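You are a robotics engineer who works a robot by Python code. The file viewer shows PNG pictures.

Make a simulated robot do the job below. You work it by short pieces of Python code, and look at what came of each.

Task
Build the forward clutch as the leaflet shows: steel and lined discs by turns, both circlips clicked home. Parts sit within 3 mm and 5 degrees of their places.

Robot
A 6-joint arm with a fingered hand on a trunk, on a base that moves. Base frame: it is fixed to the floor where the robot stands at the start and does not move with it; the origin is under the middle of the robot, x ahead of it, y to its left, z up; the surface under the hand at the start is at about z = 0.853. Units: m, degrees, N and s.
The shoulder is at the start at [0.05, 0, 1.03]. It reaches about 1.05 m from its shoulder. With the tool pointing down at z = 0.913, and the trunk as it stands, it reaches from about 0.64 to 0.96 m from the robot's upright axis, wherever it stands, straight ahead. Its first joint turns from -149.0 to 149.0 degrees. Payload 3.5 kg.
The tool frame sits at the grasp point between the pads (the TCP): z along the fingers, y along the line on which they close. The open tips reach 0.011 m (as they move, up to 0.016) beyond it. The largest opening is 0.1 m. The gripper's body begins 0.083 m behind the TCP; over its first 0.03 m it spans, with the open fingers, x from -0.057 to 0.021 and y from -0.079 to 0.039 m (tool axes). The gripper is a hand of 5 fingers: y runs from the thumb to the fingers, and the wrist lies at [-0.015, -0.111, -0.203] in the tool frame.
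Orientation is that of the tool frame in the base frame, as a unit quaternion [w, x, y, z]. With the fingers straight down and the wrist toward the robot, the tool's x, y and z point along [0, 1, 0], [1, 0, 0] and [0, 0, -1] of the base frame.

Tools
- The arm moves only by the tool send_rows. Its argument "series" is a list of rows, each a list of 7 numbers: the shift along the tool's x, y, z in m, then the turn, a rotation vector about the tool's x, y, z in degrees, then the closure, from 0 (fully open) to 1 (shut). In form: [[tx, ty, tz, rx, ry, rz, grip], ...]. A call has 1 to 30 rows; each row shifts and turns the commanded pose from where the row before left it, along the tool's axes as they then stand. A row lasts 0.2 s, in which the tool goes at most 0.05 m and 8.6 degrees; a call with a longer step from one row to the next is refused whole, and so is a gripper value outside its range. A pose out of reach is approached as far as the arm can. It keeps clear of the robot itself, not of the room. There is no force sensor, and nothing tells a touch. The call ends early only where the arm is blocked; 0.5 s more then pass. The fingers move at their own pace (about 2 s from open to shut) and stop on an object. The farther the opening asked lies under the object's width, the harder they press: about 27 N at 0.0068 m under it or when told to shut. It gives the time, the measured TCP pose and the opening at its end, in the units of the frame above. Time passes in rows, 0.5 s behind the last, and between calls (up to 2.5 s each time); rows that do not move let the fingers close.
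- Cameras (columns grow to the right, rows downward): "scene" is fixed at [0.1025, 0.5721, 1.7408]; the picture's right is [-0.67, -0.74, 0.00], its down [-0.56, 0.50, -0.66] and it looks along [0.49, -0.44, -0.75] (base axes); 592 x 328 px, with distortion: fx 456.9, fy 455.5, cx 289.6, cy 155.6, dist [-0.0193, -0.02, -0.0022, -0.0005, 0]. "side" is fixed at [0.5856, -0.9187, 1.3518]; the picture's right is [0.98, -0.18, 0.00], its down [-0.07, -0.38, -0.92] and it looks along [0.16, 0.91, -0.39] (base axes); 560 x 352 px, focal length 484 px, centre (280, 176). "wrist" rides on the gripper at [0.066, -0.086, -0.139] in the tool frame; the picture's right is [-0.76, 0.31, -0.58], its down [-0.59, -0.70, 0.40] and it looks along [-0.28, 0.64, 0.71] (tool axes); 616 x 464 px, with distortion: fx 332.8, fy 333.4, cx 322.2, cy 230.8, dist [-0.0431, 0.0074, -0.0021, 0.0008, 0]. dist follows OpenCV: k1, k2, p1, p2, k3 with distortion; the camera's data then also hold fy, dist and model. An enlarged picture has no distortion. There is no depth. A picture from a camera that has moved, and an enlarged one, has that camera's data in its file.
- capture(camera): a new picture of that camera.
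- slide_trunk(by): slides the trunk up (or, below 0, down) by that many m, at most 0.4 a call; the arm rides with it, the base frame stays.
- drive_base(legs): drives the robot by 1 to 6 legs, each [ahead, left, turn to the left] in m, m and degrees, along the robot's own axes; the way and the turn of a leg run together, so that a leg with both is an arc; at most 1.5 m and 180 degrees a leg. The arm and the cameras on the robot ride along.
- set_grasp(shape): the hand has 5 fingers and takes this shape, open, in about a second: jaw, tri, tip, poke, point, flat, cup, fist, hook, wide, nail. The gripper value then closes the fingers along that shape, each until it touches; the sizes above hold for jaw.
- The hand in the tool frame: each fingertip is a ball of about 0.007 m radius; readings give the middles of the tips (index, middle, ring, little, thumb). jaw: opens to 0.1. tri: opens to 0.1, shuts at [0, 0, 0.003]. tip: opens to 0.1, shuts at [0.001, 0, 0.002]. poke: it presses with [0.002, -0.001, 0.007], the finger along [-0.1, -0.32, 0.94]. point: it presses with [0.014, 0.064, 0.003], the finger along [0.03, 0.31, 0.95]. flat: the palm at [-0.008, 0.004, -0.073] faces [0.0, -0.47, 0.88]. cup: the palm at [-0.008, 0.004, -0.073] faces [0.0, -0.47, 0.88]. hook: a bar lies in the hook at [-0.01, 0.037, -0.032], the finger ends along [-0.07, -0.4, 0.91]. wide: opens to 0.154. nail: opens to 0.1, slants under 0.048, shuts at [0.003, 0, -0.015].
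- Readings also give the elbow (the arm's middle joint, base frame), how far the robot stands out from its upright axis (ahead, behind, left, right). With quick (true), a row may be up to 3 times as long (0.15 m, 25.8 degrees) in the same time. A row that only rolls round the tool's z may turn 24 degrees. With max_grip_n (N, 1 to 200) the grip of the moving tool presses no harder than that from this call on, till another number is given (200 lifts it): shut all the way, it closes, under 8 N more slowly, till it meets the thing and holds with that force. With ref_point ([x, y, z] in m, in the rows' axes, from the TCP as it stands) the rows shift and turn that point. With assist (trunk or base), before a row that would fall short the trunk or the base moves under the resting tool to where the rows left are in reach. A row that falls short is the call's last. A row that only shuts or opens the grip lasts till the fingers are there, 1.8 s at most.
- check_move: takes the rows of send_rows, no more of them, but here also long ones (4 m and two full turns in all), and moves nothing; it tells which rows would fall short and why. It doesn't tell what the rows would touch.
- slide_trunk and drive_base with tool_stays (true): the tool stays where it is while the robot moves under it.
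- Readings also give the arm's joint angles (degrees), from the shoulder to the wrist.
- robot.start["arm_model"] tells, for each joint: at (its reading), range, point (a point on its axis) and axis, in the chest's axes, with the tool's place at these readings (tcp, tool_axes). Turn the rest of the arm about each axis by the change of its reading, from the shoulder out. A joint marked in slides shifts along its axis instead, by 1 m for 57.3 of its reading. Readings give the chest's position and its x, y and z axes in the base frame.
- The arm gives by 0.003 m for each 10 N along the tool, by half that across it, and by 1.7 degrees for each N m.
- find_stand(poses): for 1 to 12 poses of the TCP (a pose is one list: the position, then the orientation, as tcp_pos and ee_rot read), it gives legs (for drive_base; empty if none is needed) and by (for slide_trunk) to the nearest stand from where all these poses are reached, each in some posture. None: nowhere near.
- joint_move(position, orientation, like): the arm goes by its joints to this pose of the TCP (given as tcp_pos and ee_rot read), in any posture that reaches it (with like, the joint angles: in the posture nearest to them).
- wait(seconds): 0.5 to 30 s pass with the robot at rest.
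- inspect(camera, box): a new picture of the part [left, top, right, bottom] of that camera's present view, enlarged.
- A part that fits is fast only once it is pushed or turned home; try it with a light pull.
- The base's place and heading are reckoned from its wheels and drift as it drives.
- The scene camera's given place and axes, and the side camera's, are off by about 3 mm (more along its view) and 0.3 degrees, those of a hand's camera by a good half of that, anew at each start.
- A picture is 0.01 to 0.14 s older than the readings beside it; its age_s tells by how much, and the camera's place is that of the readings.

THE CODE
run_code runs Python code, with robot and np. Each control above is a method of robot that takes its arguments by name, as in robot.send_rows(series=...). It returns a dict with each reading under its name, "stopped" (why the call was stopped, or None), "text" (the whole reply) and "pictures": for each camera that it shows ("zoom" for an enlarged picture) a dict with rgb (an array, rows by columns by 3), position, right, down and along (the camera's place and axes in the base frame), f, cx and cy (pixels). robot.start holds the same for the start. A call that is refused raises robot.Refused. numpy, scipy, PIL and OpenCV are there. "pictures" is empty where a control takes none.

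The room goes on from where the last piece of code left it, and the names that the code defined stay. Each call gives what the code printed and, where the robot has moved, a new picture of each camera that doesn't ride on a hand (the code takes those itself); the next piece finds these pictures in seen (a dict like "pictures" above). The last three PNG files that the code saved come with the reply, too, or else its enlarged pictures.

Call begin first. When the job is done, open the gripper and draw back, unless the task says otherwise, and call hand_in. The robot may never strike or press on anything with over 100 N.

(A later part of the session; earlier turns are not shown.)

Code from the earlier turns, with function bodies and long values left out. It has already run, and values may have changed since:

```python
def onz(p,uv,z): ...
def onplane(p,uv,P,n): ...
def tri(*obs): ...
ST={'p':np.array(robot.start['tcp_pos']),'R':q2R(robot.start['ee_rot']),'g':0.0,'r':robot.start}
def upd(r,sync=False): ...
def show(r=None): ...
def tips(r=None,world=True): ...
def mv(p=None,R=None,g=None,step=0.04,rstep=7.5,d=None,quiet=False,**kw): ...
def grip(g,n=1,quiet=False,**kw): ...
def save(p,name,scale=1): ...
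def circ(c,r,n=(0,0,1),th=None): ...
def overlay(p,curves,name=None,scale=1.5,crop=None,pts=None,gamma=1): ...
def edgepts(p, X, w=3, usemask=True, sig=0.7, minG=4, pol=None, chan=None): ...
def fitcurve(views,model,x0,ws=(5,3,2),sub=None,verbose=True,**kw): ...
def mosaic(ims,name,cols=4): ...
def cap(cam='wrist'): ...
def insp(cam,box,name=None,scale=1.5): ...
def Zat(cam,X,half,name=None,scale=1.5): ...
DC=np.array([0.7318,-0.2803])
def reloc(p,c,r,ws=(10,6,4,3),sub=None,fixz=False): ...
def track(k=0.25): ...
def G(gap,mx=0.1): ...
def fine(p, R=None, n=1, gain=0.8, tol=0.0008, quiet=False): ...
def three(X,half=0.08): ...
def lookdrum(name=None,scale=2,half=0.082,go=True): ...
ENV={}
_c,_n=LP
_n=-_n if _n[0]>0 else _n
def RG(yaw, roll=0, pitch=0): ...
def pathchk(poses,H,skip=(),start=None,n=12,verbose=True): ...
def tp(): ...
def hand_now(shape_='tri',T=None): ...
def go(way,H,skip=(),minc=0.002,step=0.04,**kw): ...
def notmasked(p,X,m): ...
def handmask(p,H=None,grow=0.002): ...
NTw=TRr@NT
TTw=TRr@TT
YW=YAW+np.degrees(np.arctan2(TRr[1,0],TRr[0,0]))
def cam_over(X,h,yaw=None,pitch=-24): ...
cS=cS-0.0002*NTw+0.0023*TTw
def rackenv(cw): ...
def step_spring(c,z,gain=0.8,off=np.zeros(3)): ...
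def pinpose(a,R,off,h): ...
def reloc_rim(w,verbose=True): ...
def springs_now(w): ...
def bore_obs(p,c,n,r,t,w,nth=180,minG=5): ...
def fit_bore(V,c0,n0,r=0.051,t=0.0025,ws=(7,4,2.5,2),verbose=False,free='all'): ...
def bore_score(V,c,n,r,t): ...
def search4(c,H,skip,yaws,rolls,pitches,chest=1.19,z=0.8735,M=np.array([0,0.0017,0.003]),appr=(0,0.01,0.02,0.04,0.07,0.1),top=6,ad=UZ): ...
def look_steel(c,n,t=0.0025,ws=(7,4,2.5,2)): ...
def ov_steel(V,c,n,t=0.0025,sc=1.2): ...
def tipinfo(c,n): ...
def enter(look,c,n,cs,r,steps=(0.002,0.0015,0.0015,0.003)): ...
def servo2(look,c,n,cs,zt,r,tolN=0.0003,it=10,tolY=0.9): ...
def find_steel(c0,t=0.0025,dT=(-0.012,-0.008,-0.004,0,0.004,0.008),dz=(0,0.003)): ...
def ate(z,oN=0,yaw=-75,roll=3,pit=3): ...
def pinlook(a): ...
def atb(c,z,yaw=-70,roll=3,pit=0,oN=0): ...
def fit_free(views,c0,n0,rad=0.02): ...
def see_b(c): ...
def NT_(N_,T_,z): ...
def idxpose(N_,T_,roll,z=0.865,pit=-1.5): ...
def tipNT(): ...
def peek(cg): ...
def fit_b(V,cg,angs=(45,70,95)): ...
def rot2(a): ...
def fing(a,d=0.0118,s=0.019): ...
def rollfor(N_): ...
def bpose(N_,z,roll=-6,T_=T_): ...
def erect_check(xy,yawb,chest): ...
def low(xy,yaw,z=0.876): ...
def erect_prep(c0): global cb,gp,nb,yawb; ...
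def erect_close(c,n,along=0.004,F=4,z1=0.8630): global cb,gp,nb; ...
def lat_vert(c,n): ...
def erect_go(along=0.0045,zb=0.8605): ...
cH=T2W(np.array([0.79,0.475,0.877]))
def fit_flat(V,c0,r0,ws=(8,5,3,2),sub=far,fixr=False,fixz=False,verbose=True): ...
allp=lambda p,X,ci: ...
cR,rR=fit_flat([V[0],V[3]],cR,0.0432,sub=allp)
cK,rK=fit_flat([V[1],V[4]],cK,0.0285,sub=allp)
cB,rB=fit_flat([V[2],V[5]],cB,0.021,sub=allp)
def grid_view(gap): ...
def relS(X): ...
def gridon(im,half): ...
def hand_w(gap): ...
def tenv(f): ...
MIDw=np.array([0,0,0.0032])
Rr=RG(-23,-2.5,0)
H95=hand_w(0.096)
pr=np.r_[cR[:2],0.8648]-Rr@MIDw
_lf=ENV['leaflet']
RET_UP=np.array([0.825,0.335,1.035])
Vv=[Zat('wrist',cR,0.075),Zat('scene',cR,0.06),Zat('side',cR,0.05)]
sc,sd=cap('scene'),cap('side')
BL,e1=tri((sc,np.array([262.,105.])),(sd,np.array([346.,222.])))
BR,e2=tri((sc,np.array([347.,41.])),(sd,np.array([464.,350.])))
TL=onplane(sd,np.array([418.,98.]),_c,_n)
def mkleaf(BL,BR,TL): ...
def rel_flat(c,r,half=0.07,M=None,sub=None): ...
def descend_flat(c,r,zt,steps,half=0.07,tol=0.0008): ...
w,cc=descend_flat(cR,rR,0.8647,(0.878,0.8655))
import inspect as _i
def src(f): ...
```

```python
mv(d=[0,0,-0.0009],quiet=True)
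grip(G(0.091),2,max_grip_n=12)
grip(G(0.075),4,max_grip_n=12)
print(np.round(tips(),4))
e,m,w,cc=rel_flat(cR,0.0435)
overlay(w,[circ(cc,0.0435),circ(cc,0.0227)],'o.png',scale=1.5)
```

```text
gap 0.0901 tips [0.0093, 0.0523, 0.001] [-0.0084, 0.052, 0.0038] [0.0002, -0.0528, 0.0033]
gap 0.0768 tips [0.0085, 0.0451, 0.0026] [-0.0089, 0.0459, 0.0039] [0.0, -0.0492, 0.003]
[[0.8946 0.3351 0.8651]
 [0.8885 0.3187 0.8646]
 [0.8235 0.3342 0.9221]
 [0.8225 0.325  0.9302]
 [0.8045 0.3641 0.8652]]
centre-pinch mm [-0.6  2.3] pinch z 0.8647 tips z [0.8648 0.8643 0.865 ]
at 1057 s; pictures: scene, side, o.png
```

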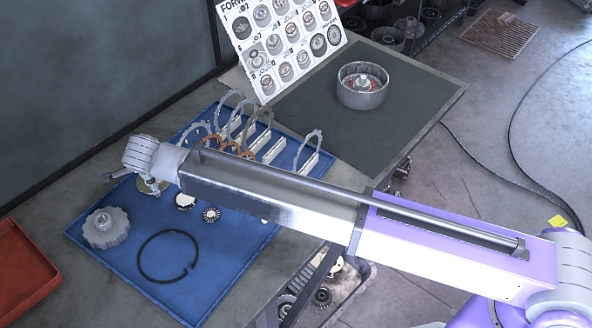

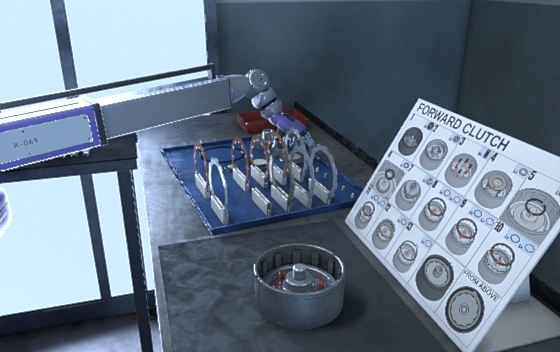

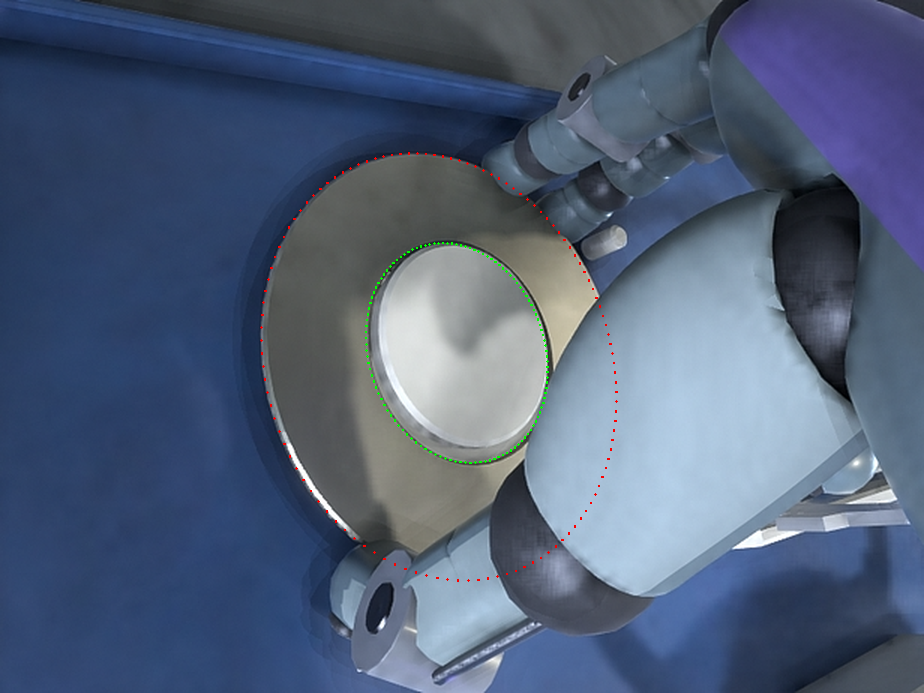

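```python
r=robot.wait(seconds=0.5);upd(r);print(r['finger_gap'],r['fingertips'])
T=tips()
a=Zat('wrist',T[4],0.025);b=Zat('wrist',(T[0]+T[1])/2,0.025);c=Zat('scene',T[4],0.03);d=Zat('side',cR,0.06)
mosaic([a['rgb'],b['rgb'],c['rgb'],d['rgb']],'m.png',cols=2)
```

```text
0.0808 [[0.0085, 0.0451, 0.0026], [-0.0089, 0.0459, 0.0039], [-0.0226, -0.0191, -0.0555], [-0.0324, -0.0171, -0.063], [0.0, -0.0492, 0.003]]
at 1058 s; pictures: scene, side, m.png
```

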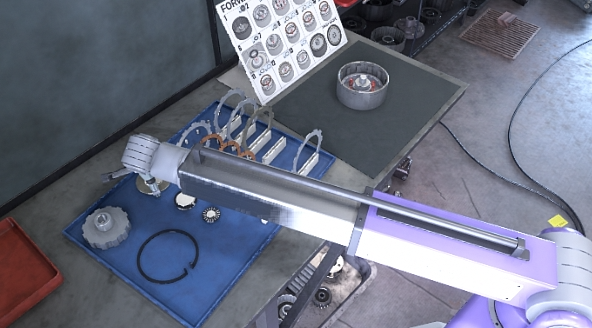

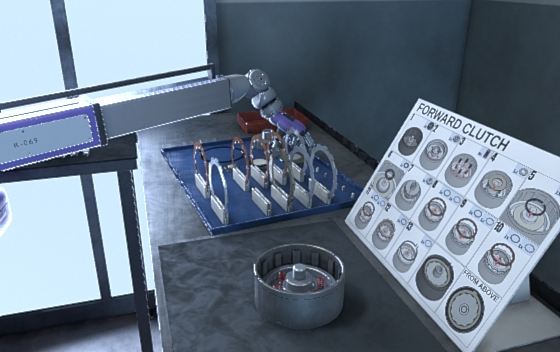

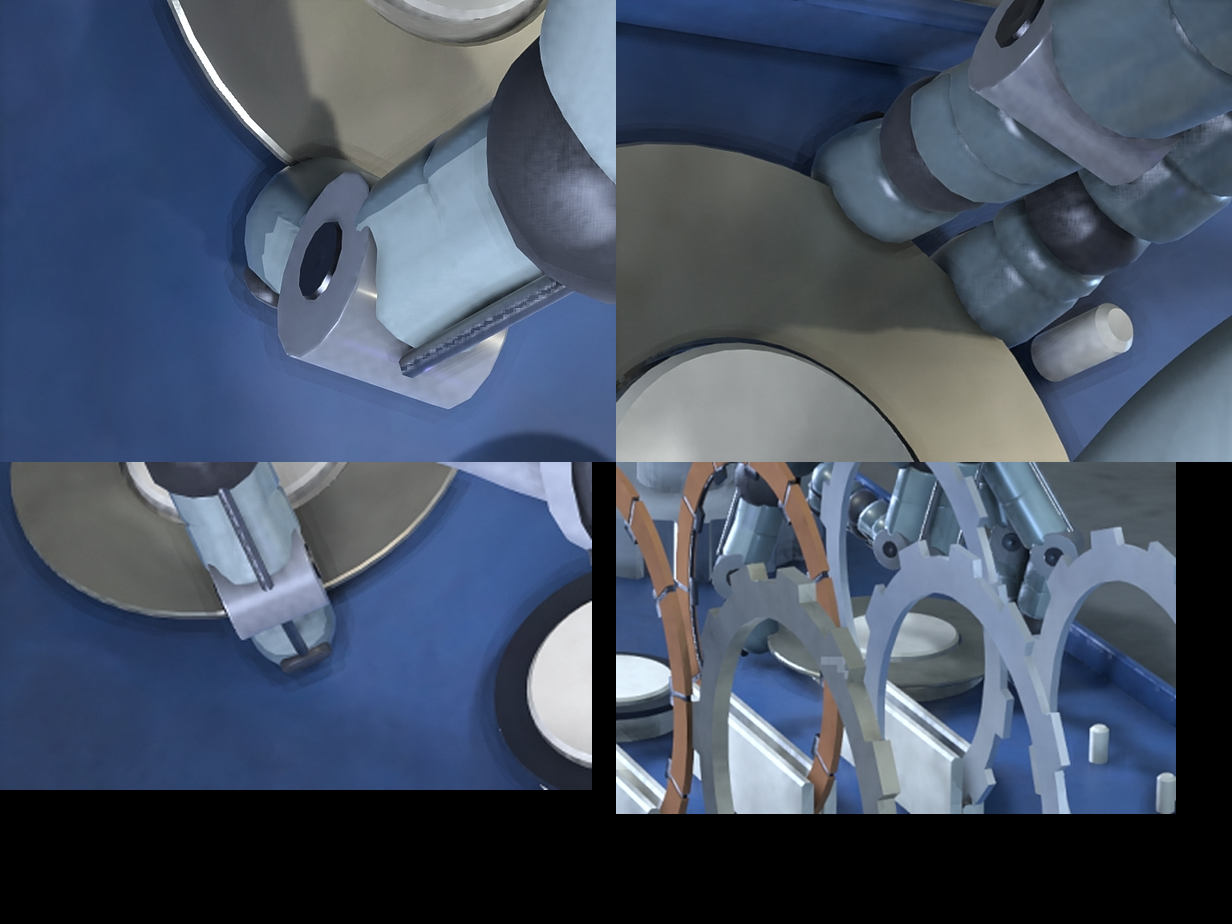

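```python
mv(d=[0,0,0.012],step=0.002,quiet=True)
print(ST['r']['finger_gap'],ST['r']['fingertips'])
w=Zat('wrist',cR+[0,0,0.012],0.07);hm=handmask(w)
c=Zat('scene',cR,0.07);d=Zat('side',cR,0.06)
overlay(w,[circ(cR+[0,0,0.012],0.0435),circ(cR+[0,0,0.012],0.0227)],'o.png',scale=1.5)
mosaic([c['rgb'],d['rgb']],'m.png',cols=2)
```

```text
0.0808 [[0.0085, 0.0451, 0.0026], [-0.0089, 0.0459, 0.0039], [-0.0226, -0.0191, -0.0555], [-0.0324, -0.0171, -0.063], [0.0, -0.0492, 0.003]]
at 1059 s; pictures: scene, side, o.png, m.png
```

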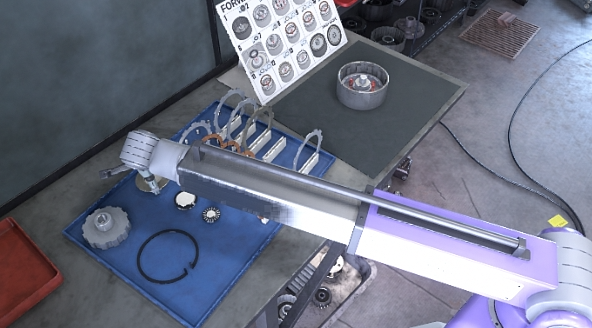

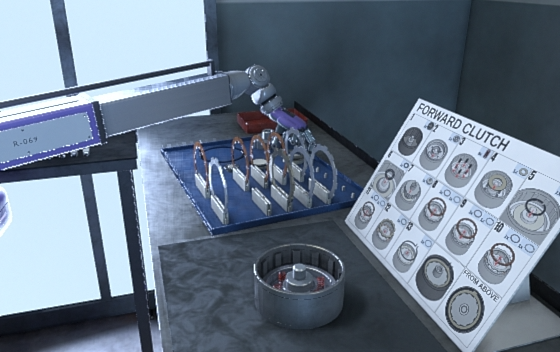

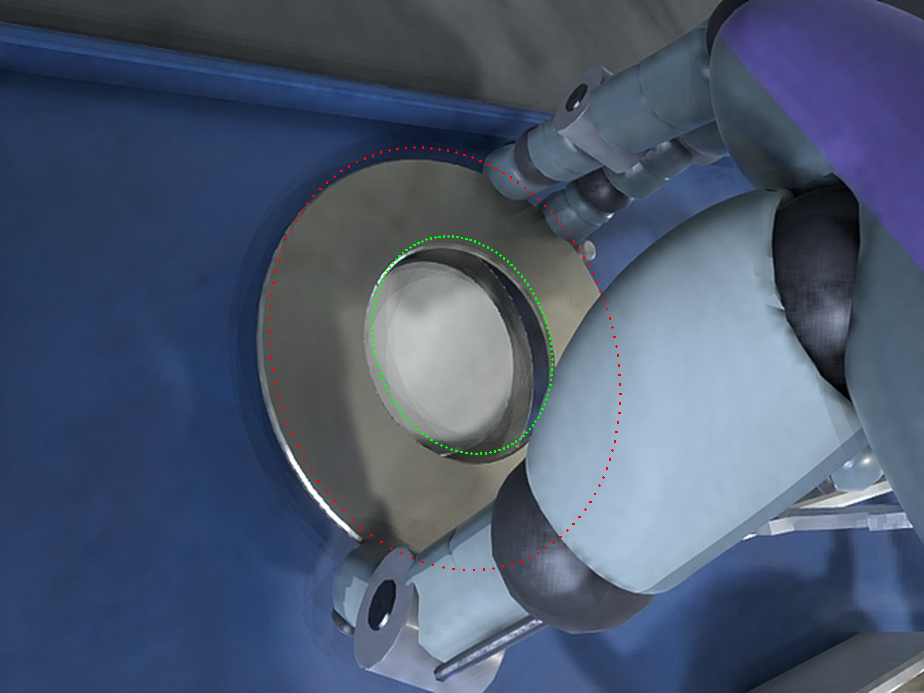

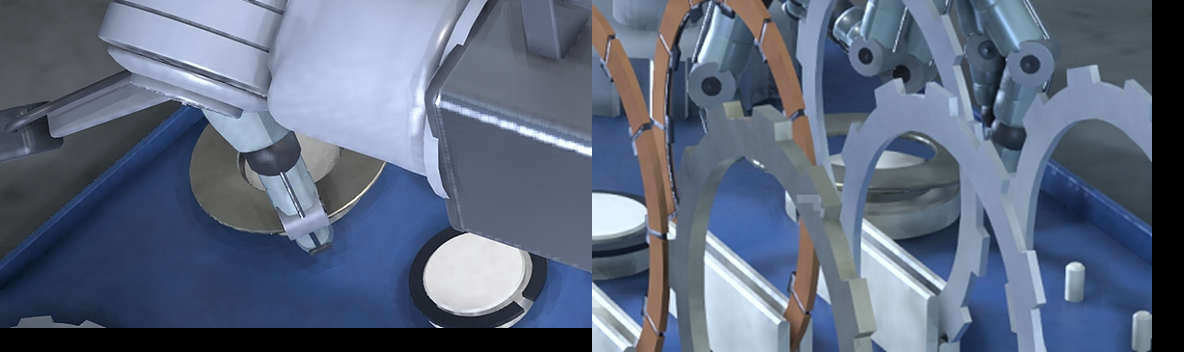

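```python
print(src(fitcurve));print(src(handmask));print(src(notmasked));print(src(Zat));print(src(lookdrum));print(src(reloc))
mv(d=[0,0,0.03],step=0.005,quiet=True);robot.wait(seconds=0.5)
c0=ST['p']+ST['R']@np.array([0,-0.0017,0.002])
w=Zat('wrist',c0,0.065);c=Zat('scene',c0,0.07);d=Zat('side',c0,0.06)
save(w,'o.png',1.5);mosaic([c['rgb'],d['rgb']],'m.png',cols=2)
```

```text
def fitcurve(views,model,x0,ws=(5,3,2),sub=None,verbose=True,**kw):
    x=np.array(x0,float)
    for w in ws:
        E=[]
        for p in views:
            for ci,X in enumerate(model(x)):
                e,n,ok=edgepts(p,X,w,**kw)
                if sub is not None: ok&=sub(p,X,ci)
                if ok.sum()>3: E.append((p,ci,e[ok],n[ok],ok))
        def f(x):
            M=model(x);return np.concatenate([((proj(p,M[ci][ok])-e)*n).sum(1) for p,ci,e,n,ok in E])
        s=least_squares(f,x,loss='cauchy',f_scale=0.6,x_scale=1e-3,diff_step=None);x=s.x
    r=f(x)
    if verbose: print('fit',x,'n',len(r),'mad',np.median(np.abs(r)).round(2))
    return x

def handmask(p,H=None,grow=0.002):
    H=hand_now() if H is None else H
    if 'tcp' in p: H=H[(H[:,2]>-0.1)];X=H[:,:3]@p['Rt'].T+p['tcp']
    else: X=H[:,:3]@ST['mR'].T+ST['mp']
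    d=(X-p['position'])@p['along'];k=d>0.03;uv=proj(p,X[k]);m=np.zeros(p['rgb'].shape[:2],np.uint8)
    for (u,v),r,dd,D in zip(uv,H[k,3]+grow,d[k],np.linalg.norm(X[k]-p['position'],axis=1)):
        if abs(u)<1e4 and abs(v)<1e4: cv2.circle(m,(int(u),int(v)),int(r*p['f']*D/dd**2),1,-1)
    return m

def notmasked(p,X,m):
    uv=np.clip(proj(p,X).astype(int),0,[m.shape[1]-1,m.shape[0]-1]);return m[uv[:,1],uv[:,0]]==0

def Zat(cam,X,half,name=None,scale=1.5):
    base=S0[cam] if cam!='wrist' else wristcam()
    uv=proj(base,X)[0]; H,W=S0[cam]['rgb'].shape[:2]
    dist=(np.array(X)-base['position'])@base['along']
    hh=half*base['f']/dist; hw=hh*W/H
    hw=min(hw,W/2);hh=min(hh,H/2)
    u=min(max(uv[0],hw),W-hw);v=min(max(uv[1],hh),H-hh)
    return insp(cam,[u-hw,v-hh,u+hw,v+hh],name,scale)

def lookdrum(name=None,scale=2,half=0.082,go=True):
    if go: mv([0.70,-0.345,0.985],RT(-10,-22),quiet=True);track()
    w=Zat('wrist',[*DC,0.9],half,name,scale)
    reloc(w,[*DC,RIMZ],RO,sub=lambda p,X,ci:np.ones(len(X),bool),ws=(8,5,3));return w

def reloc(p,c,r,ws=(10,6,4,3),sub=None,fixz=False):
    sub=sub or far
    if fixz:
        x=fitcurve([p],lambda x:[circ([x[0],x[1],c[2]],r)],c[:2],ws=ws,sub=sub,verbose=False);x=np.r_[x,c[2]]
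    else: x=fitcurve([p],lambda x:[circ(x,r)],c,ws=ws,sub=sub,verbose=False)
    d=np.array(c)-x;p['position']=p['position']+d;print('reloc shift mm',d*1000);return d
at 1061 s; pictures: scene, side, o.png, m.png
```

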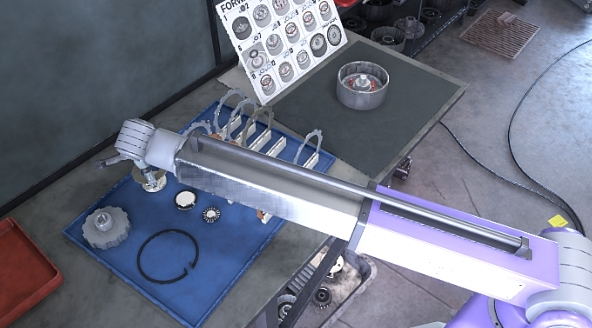

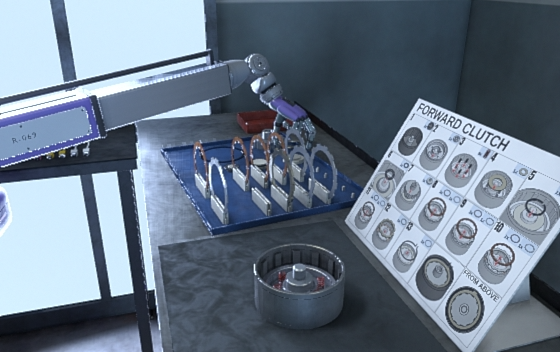

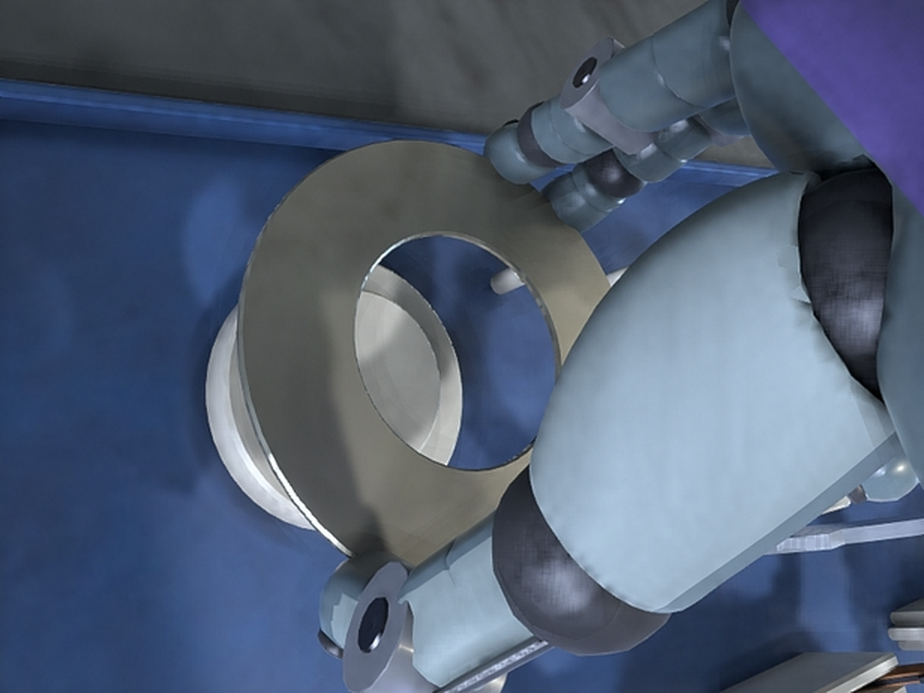

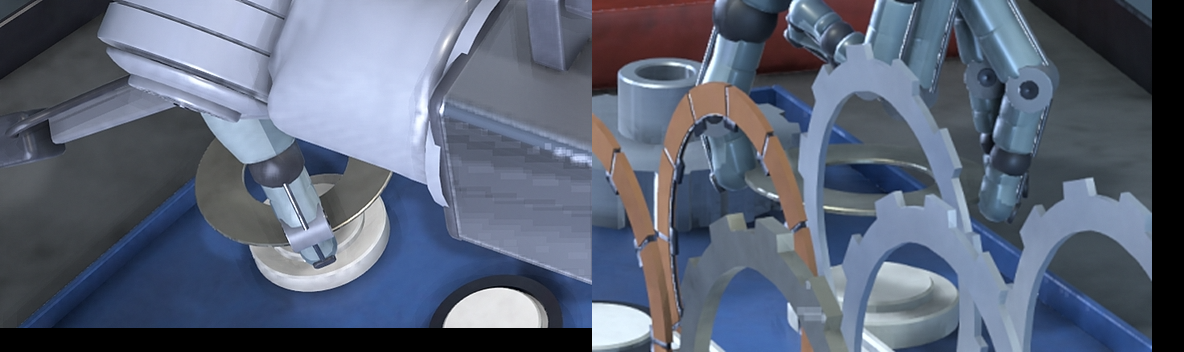

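```python
def nrm(a,b): 
    n=np.array([a,b,1.0]);return n/np.linalg.norm(n)
def fit_held(w,c0,radii,n0=(0,0),ws=(12,8,5,3,2),extra=(),verbose=True,fixn=False):
    hm=handmask(w)
    def model(x): return [circ(x[:3],r,nrm(*(n0 if fixn else x[3:5]))) for r in radii]
    x=fitcurve([w]+list(extra),model,np.r_[c0,n0],ws=ws,sub=lambda p,X,ci:notmasked(p,X,hm) if p is w else np.ones(len(X),bool),verbose=verbose)
    c=x[:3];n=nrm(*(n0 if fixn else x[3:5]))
    ct=w['Rt'].T@(c-w['tcp']);nt=w['Rt'].T@n
    if verbose: print('c',c.round(4),'tilt deg',np.degrees(n[:2]).round(1),'in tool',ct.round(4),nt.round(3))
    return c,n,ct,nt
c0=w['tcp']+w['Rt']@np.array([0,-0.0017,0.002])
c,n,ct,nt=fit_held(w,c0,[0.0435,0.0227])
overlay(w,[circ(c,0.0435,n),circ(c,0.0227,n)],'o.png',scale=1.5)
overlay(d,[circ(c,0.0435,n),circ(c,0.0227,n)],'o2.png',scale=2)
```

```text
fit [0.8477 0.35   0.9098 0.0745 0.0654] n 155 mad 0.36
c [0.8477 0.35   0.9098] tilt deg [4.2 3.7] in tool [ 0.002  -0.0029  0.0003] [ 0.045  0.039 -0.998]
at 1061 s; pictures: o.png, o2.png
```

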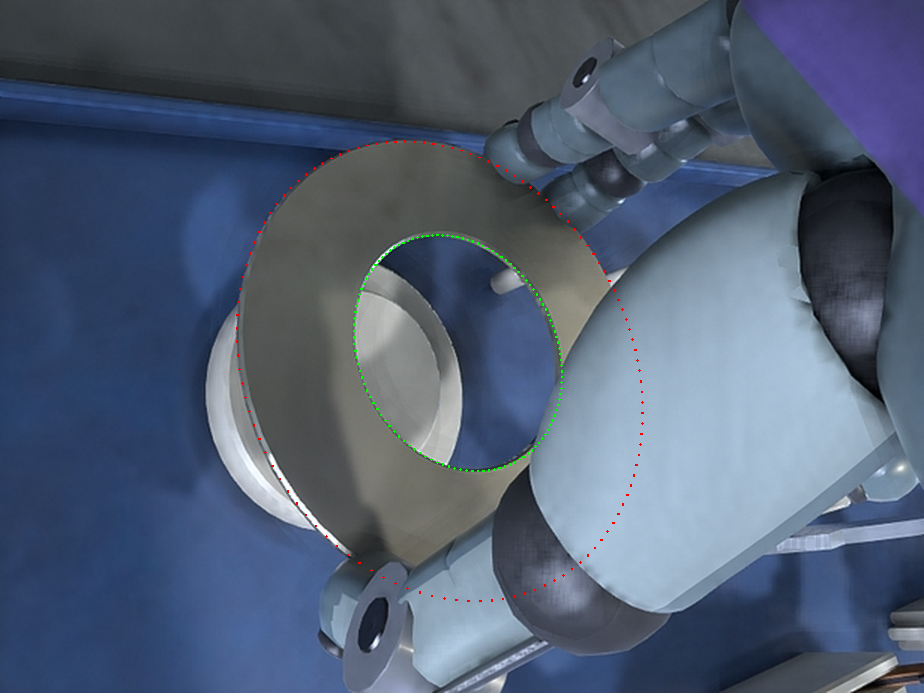

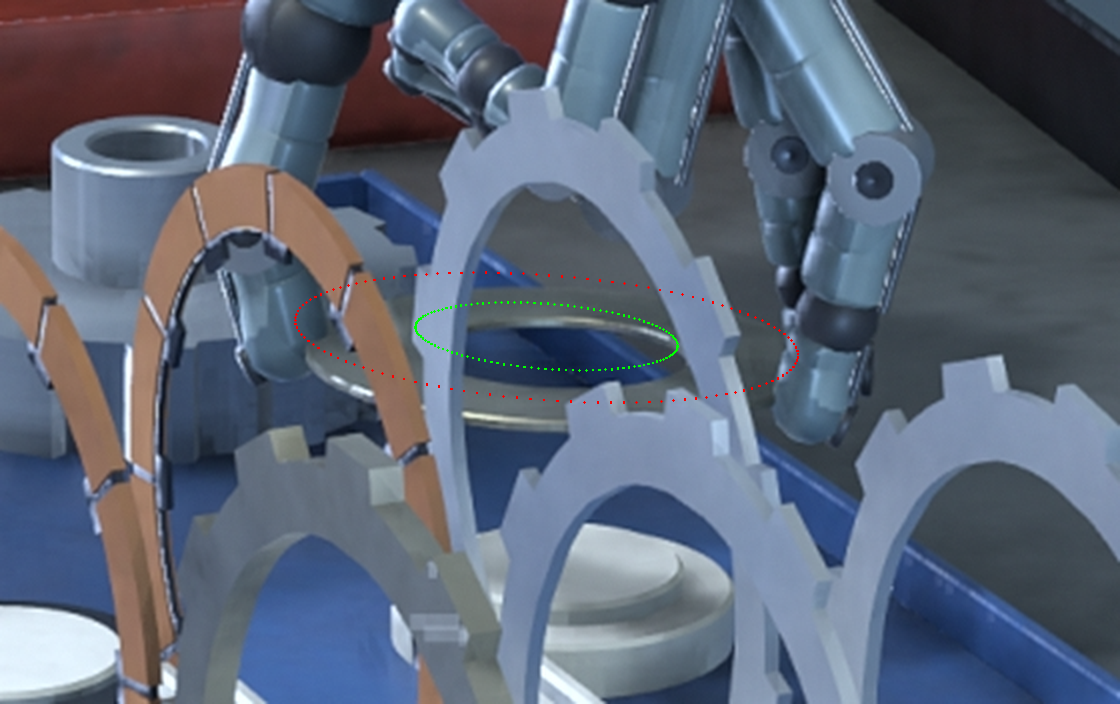

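```python
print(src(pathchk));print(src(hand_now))
Hr=np.vstack([hand_now(),np.c_[circ([0,-0.0017,0.003],0.042)[::6],np.full(len(circ([0,0,0],0.042)[::6]),0.003)]])
p1=ST['p'].copy();p1[2]=0.978
way=[(p1,Rr),(RET_UP,Rr),(np.array([0.78,0.20,1.05]),Rr),(np.array([0.75,-0.10,1.05]),Rr),(np.array([*DC,1.0]),Rr),(np.array([*DC,0.955]),Rr)]
print(pathchk(way,Hr,skip=('ret',)))
```

```text
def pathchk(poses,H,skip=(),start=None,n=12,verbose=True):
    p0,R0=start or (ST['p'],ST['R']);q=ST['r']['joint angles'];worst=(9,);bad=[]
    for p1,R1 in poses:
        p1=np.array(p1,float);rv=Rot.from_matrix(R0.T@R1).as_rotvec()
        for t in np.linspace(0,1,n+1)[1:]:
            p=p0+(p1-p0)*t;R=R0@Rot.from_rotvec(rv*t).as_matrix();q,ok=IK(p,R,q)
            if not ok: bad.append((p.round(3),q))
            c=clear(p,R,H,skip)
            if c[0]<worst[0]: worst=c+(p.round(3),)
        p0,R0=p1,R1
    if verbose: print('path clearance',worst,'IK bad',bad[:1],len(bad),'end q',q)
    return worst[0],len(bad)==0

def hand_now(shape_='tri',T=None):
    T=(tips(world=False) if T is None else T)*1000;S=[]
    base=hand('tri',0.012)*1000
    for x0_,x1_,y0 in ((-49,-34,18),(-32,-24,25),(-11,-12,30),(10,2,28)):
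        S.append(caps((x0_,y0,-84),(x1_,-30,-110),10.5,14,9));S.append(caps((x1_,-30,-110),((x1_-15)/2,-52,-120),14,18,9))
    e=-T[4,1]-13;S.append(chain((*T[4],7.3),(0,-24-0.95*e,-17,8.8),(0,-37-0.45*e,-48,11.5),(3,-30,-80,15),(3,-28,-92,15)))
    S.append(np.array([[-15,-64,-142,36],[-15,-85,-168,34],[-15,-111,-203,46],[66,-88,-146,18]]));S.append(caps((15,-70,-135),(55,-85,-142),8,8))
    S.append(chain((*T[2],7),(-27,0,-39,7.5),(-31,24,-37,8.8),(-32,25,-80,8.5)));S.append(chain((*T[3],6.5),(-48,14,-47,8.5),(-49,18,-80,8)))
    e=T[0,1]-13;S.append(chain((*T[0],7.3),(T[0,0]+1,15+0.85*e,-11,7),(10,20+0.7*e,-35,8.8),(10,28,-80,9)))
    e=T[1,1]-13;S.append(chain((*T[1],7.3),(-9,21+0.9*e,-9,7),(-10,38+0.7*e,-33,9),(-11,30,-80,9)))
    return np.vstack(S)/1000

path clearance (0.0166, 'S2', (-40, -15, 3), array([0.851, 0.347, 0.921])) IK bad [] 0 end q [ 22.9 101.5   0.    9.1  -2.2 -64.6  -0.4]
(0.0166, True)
at 1061 s; pictures: none, as the robot has not moved
```

```python
for p,R in way: mv(p,R,quiet=True,step=0.025)
track();robot.wait(seconds=0.5);show()
c0=ST['p']+ST['R']@np.array([0,-0.0017,0.003])
w=Zat('wrist',c0-[0,0,0.02],0.09);s=Zat('scene',c0-[0,0,0.02],0.08);d=Zat('side',c0-[0,0,0.02],0.06)
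overlay(w,[circ(c0,0.0435),circ(c0,0.0227)],'o.png',scale=1.5);overlay(s,[circ(c0,0.0435),circ(c0,0.0227)],'o1.png',scale=2);overlay(d,[circ(c0,0.0435),circ(c0,0.0227)],'o2.png',scale=2)
```

```text
t 1071.9 tcp [ 0.7337 -0.2828  0.9525] err mm [ 1.4 -1.9 -1.9] rot err [0.1 0.2 0. ] gap 0.0748 J [23.0, 101.4, 0.0, 9.2, -2.1, -64.6, -0.7] stopped None
at 1072 s; pictures: scene, side, o.png, o1.png, o2.png
```

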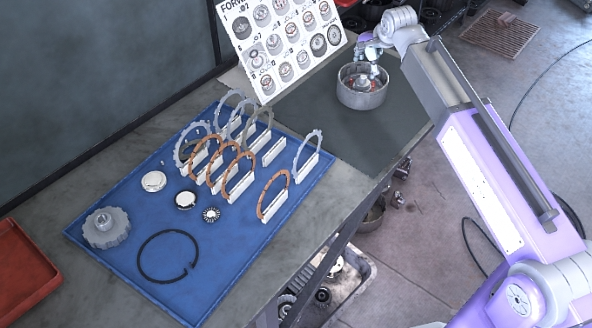

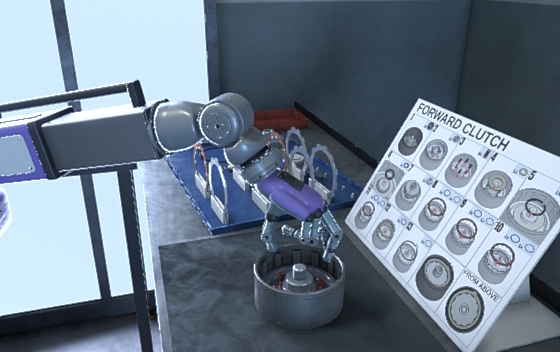

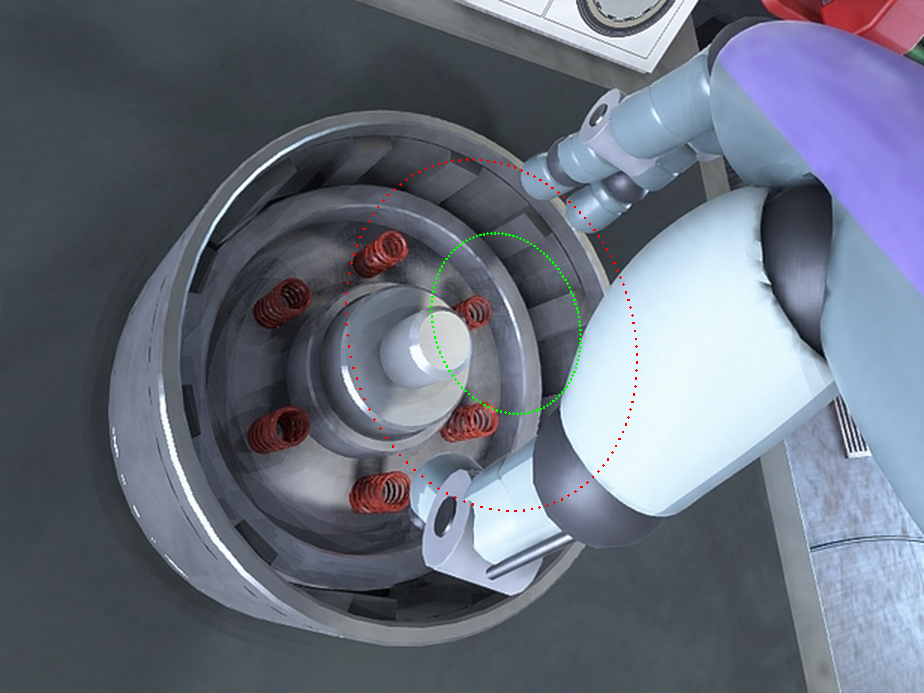

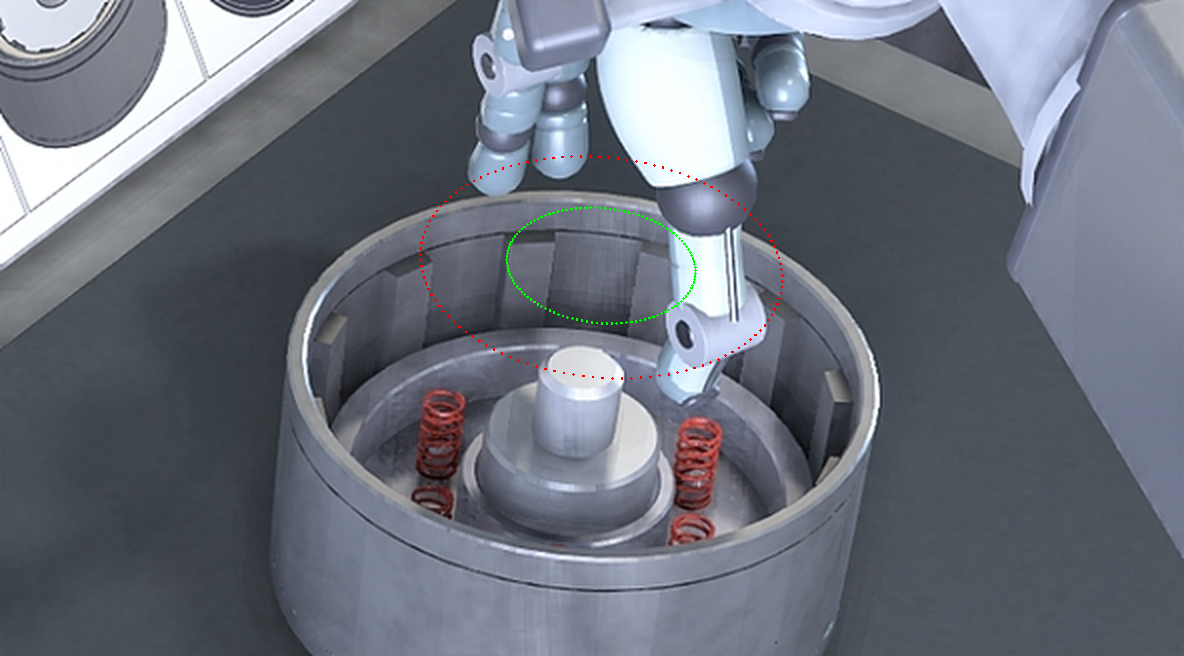

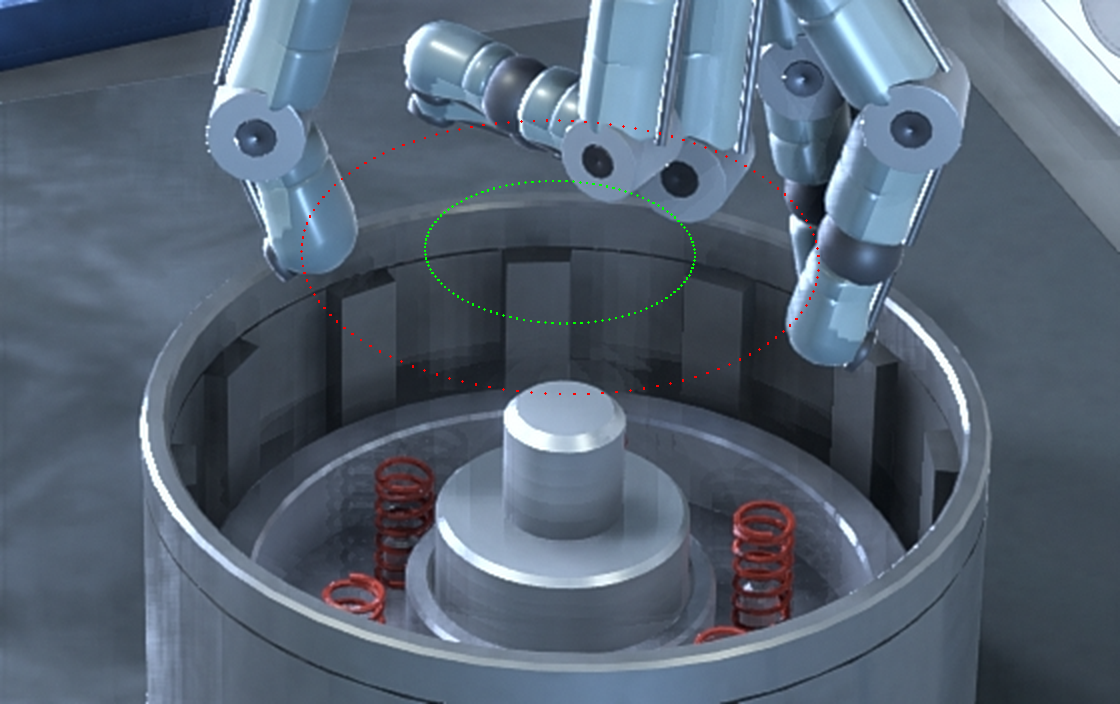

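```python
a=insp('scene',[130,70,330,230]);b=insp('side',[150,120,370,250]);c=insp('scene',[40,150,260,328])
save(a,'a.png',2);save(b,'b.png',2);save(c,'c.png',2)
```

```text
at 1072 s; pictures: a.png, b.png, c.png
```

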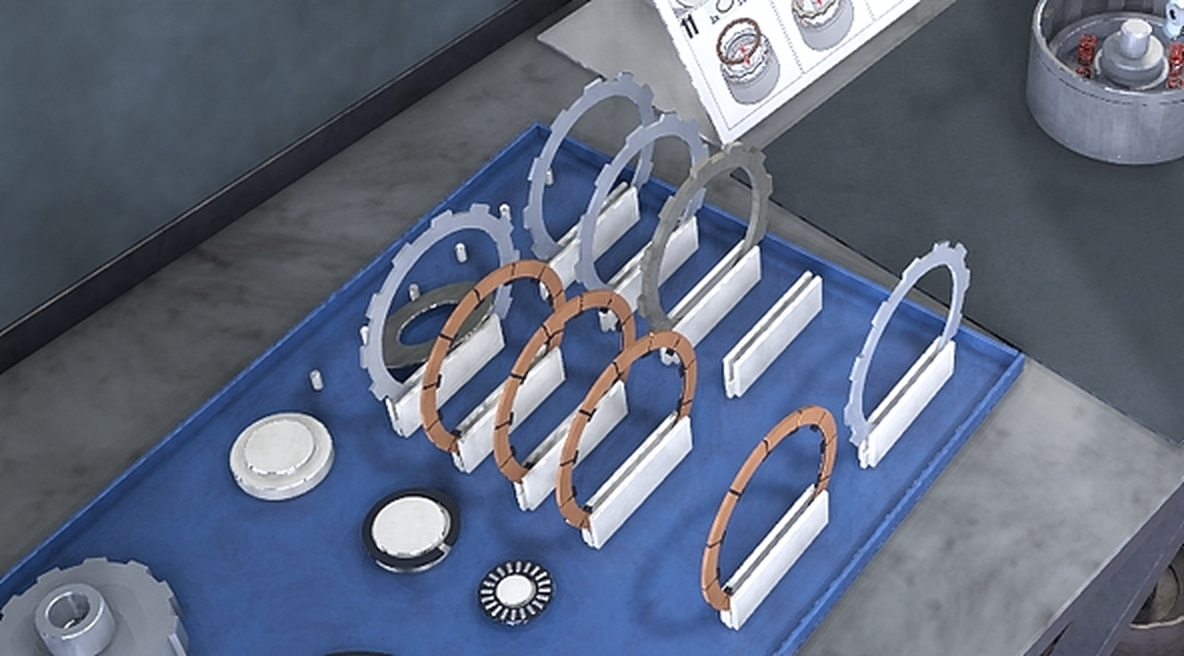

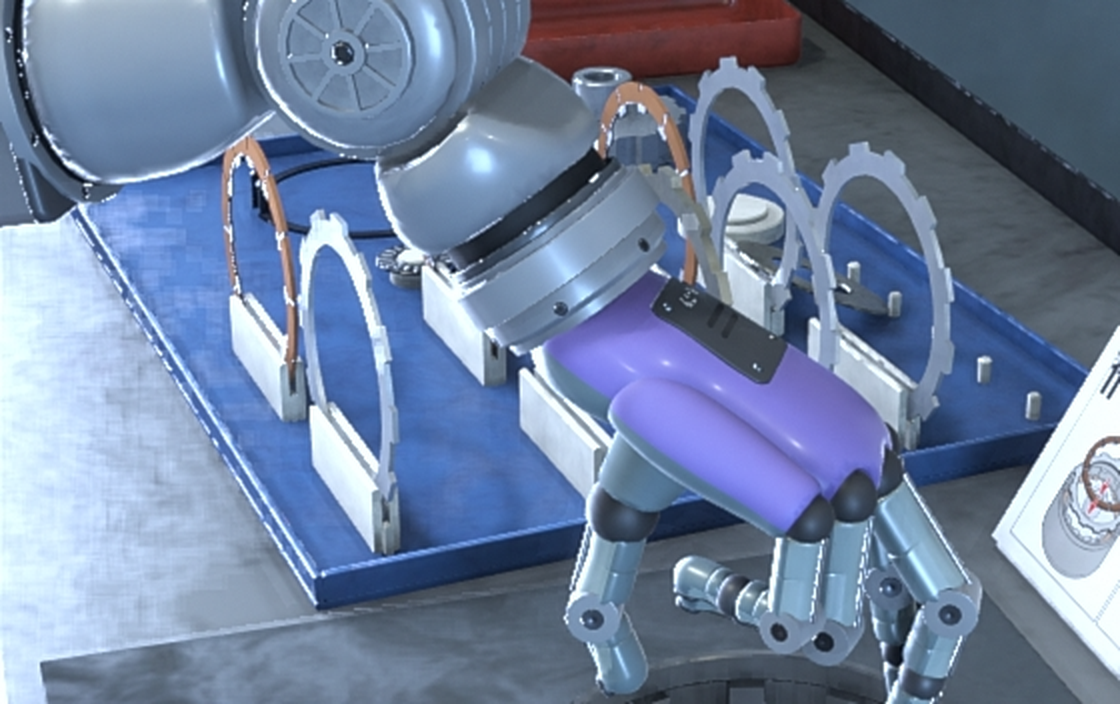

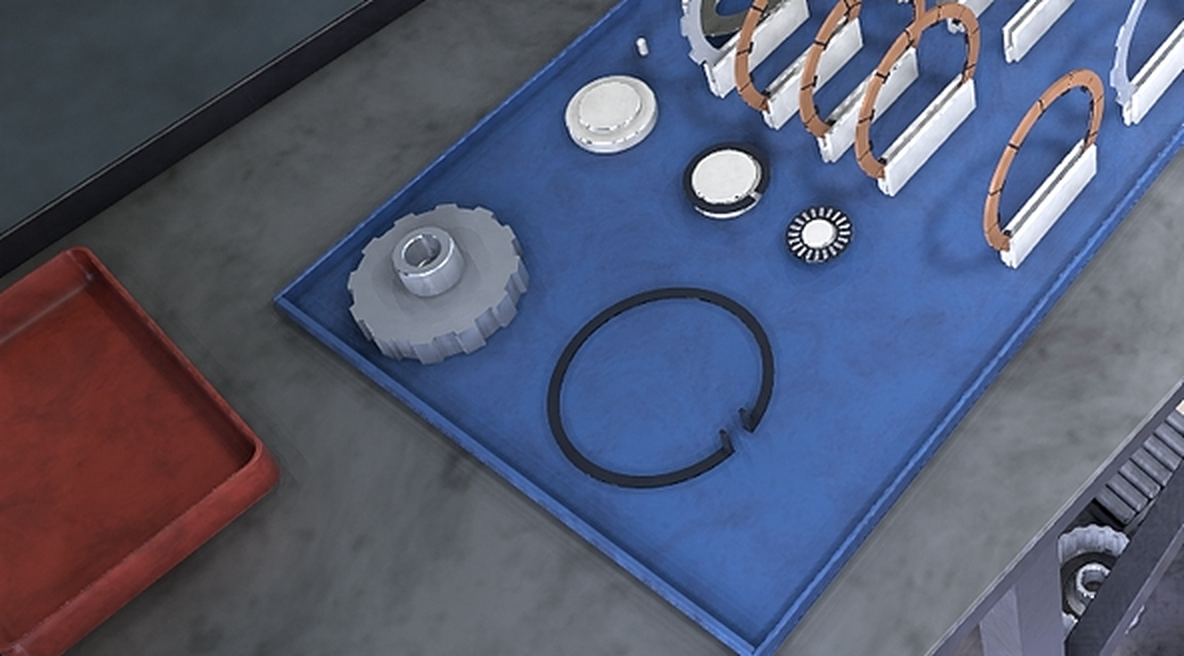

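```python
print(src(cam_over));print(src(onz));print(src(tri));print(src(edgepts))
mv(d=[0,0,0.09],quiet=True)
a=insp('scene',[180,120,240,170]);b=insp('side',[285,152,340,192])
save(a,'a.png',2);save(b,'b.png',2)
```

```text
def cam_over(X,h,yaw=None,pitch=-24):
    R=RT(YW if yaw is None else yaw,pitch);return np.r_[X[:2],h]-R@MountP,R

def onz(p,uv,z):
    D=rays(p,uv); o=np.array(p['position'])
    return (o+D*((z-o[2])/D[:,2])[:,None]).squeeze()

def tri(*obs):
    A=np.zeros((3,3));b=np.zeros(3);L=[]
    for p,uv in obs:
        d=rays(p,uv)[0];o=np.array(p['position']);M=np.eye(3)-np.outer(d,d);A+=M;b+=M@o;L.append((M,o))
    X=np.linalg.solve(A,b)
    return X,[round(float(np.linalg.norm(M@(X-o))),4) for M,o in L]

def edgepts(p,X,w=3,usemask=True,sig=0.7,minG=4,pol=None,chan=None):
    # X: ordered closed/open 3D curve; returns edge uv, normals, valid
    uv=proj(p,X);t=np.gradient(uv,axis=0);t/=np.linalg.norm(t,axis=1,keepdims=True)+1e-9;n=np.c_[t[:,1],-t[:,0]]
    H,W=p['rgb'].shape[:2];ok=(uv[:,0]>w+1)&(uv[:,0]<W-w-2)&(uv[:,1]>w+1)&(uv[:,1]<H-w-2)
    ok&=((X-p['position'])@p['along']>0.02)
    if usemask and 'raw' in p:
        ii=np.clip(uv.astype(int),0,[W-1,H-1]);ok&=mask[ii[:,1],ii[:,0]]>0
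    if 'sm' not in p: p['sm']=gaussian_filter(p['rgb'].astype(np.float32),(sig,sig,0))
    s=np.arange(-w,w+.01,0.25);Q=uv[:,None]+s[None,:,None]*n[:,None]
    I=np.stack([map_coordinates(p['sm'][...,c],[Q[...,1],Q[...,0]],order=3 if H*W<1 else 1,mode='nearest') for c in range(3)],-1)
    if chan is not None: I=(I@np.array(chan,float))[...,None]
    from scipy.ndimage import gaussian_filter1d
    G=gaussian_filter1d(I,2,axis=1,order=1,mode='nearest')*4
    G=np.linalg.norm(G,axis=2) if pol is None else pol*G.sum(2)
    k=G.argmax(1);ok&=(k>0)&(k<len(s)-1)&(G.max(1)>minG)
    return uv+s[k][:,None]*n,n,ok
at 1074 s; pictures: scene, side, a.png, b.png
```

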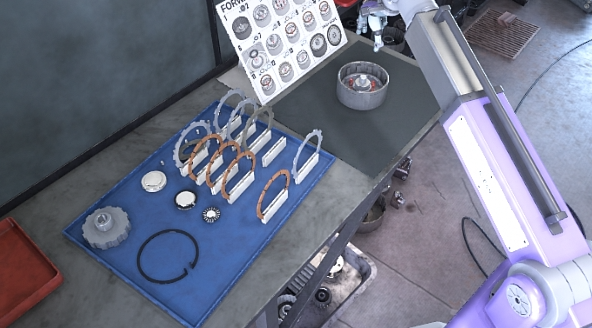

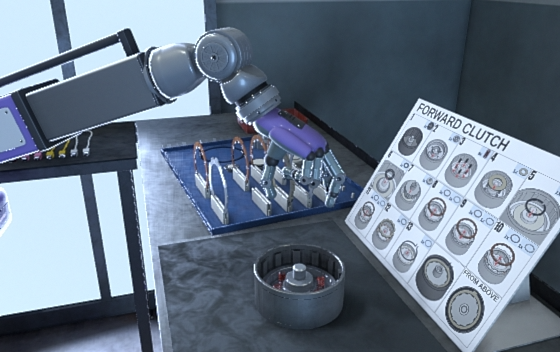

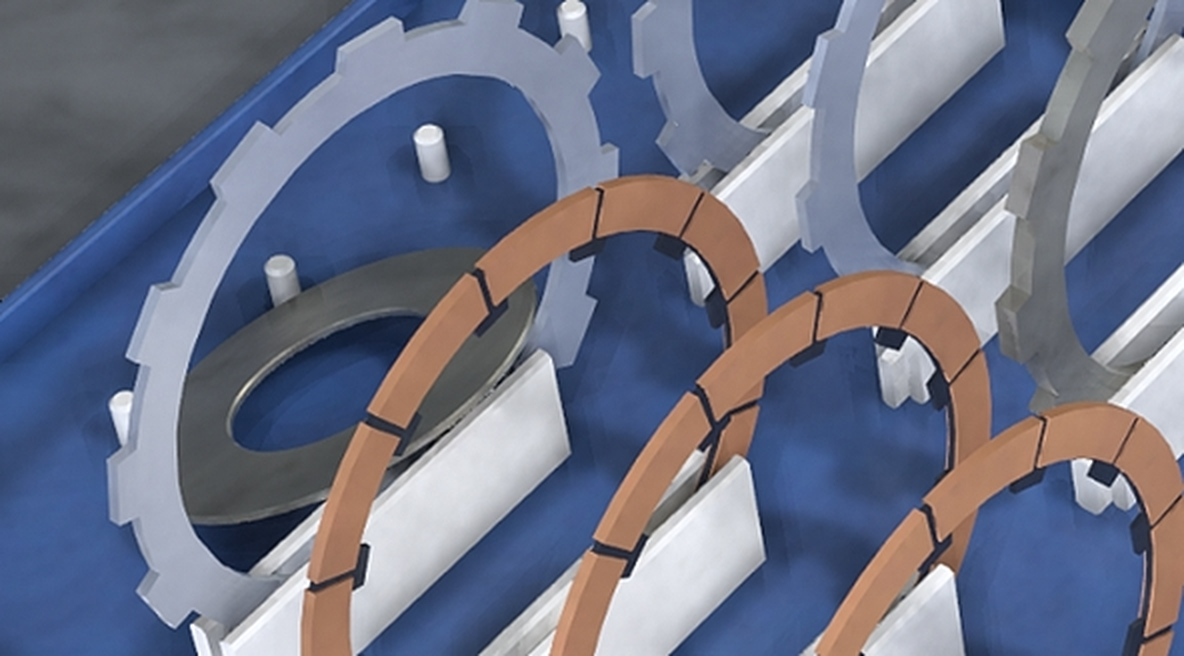

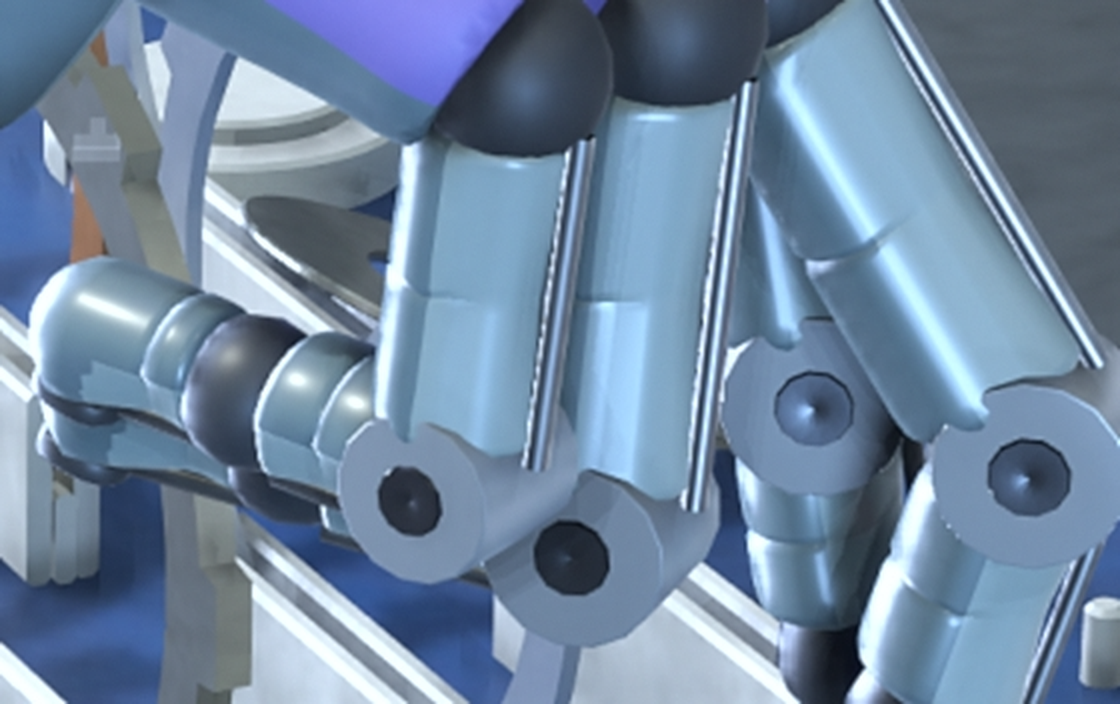

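```python
print(cS,NTw,TTw,YW)
X0=cS+0.14*NTw-0.01*TTw;X0[2]=0.872;print(X0)
grip(G(0.03),1,max_grip_n=200)
p,R=cam_over(X0+0.0*NTw,1.17)
print(p)
go([(np.array([0.76,-0.05,1.07]),ST['R']),(p,R)],hand_now(),minc=0.02);track();robot.wait(seconds=0.5)
w1=Zat('wrist',X0,0.08,'a.png');b=Zat('side',X0,0.05,'b.png',2);a=Zat('scene',X0,0.06,'c.png',2)
```

```text
[0.7331 0.2188 0.9173] [0.9714 0.2373 0.    ] [-0.2373  0.9714  0.    ] 13.725961076862287
[0.8714 0.2423 0.872 ]
gap 0.0288 tips [0.0088, 0.0225, 0.0043] [-0.0088, 0.0198, 0.0033] [-0.0005, -0.0205, 0.0017]
[0.9096 0.1851 1.0057]
path clearance (0.0251, 'S4', (9, 22, 4), array([0.86 , 0.107, 1.027])) IK bad [(array([0.872, 0.126, 1.022]), array([ -8.5, 105.4,   0. ,  19.4,  -3.2, -86.8,   3.1]))] 4 end q [-11.2 103.3   0.   23.2   0.6 -90.4  -2.5]
Traceback (most recent call last):
  File "code236", line 7, in <module>
    go([(np.array([0.76,-0.05,1.07]),ST['R']),(p,R)],hand_now(),minc=0.02);track();robot.wait(seconds=0.5)
    ~~^^^^^^^^^^^^^^^^^^^^^^^^^^^^^^^^^^^^^^^^^^^^^^^^^^^^^^^^^^^^^^^^^^^^
  File "code95", line 4, in go
    if c<minc or not ok: raise Off('path')
                         ^^^^^^^^^^^^^^^^^
Off: path
at 1075 s; pictures: scene, side
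```

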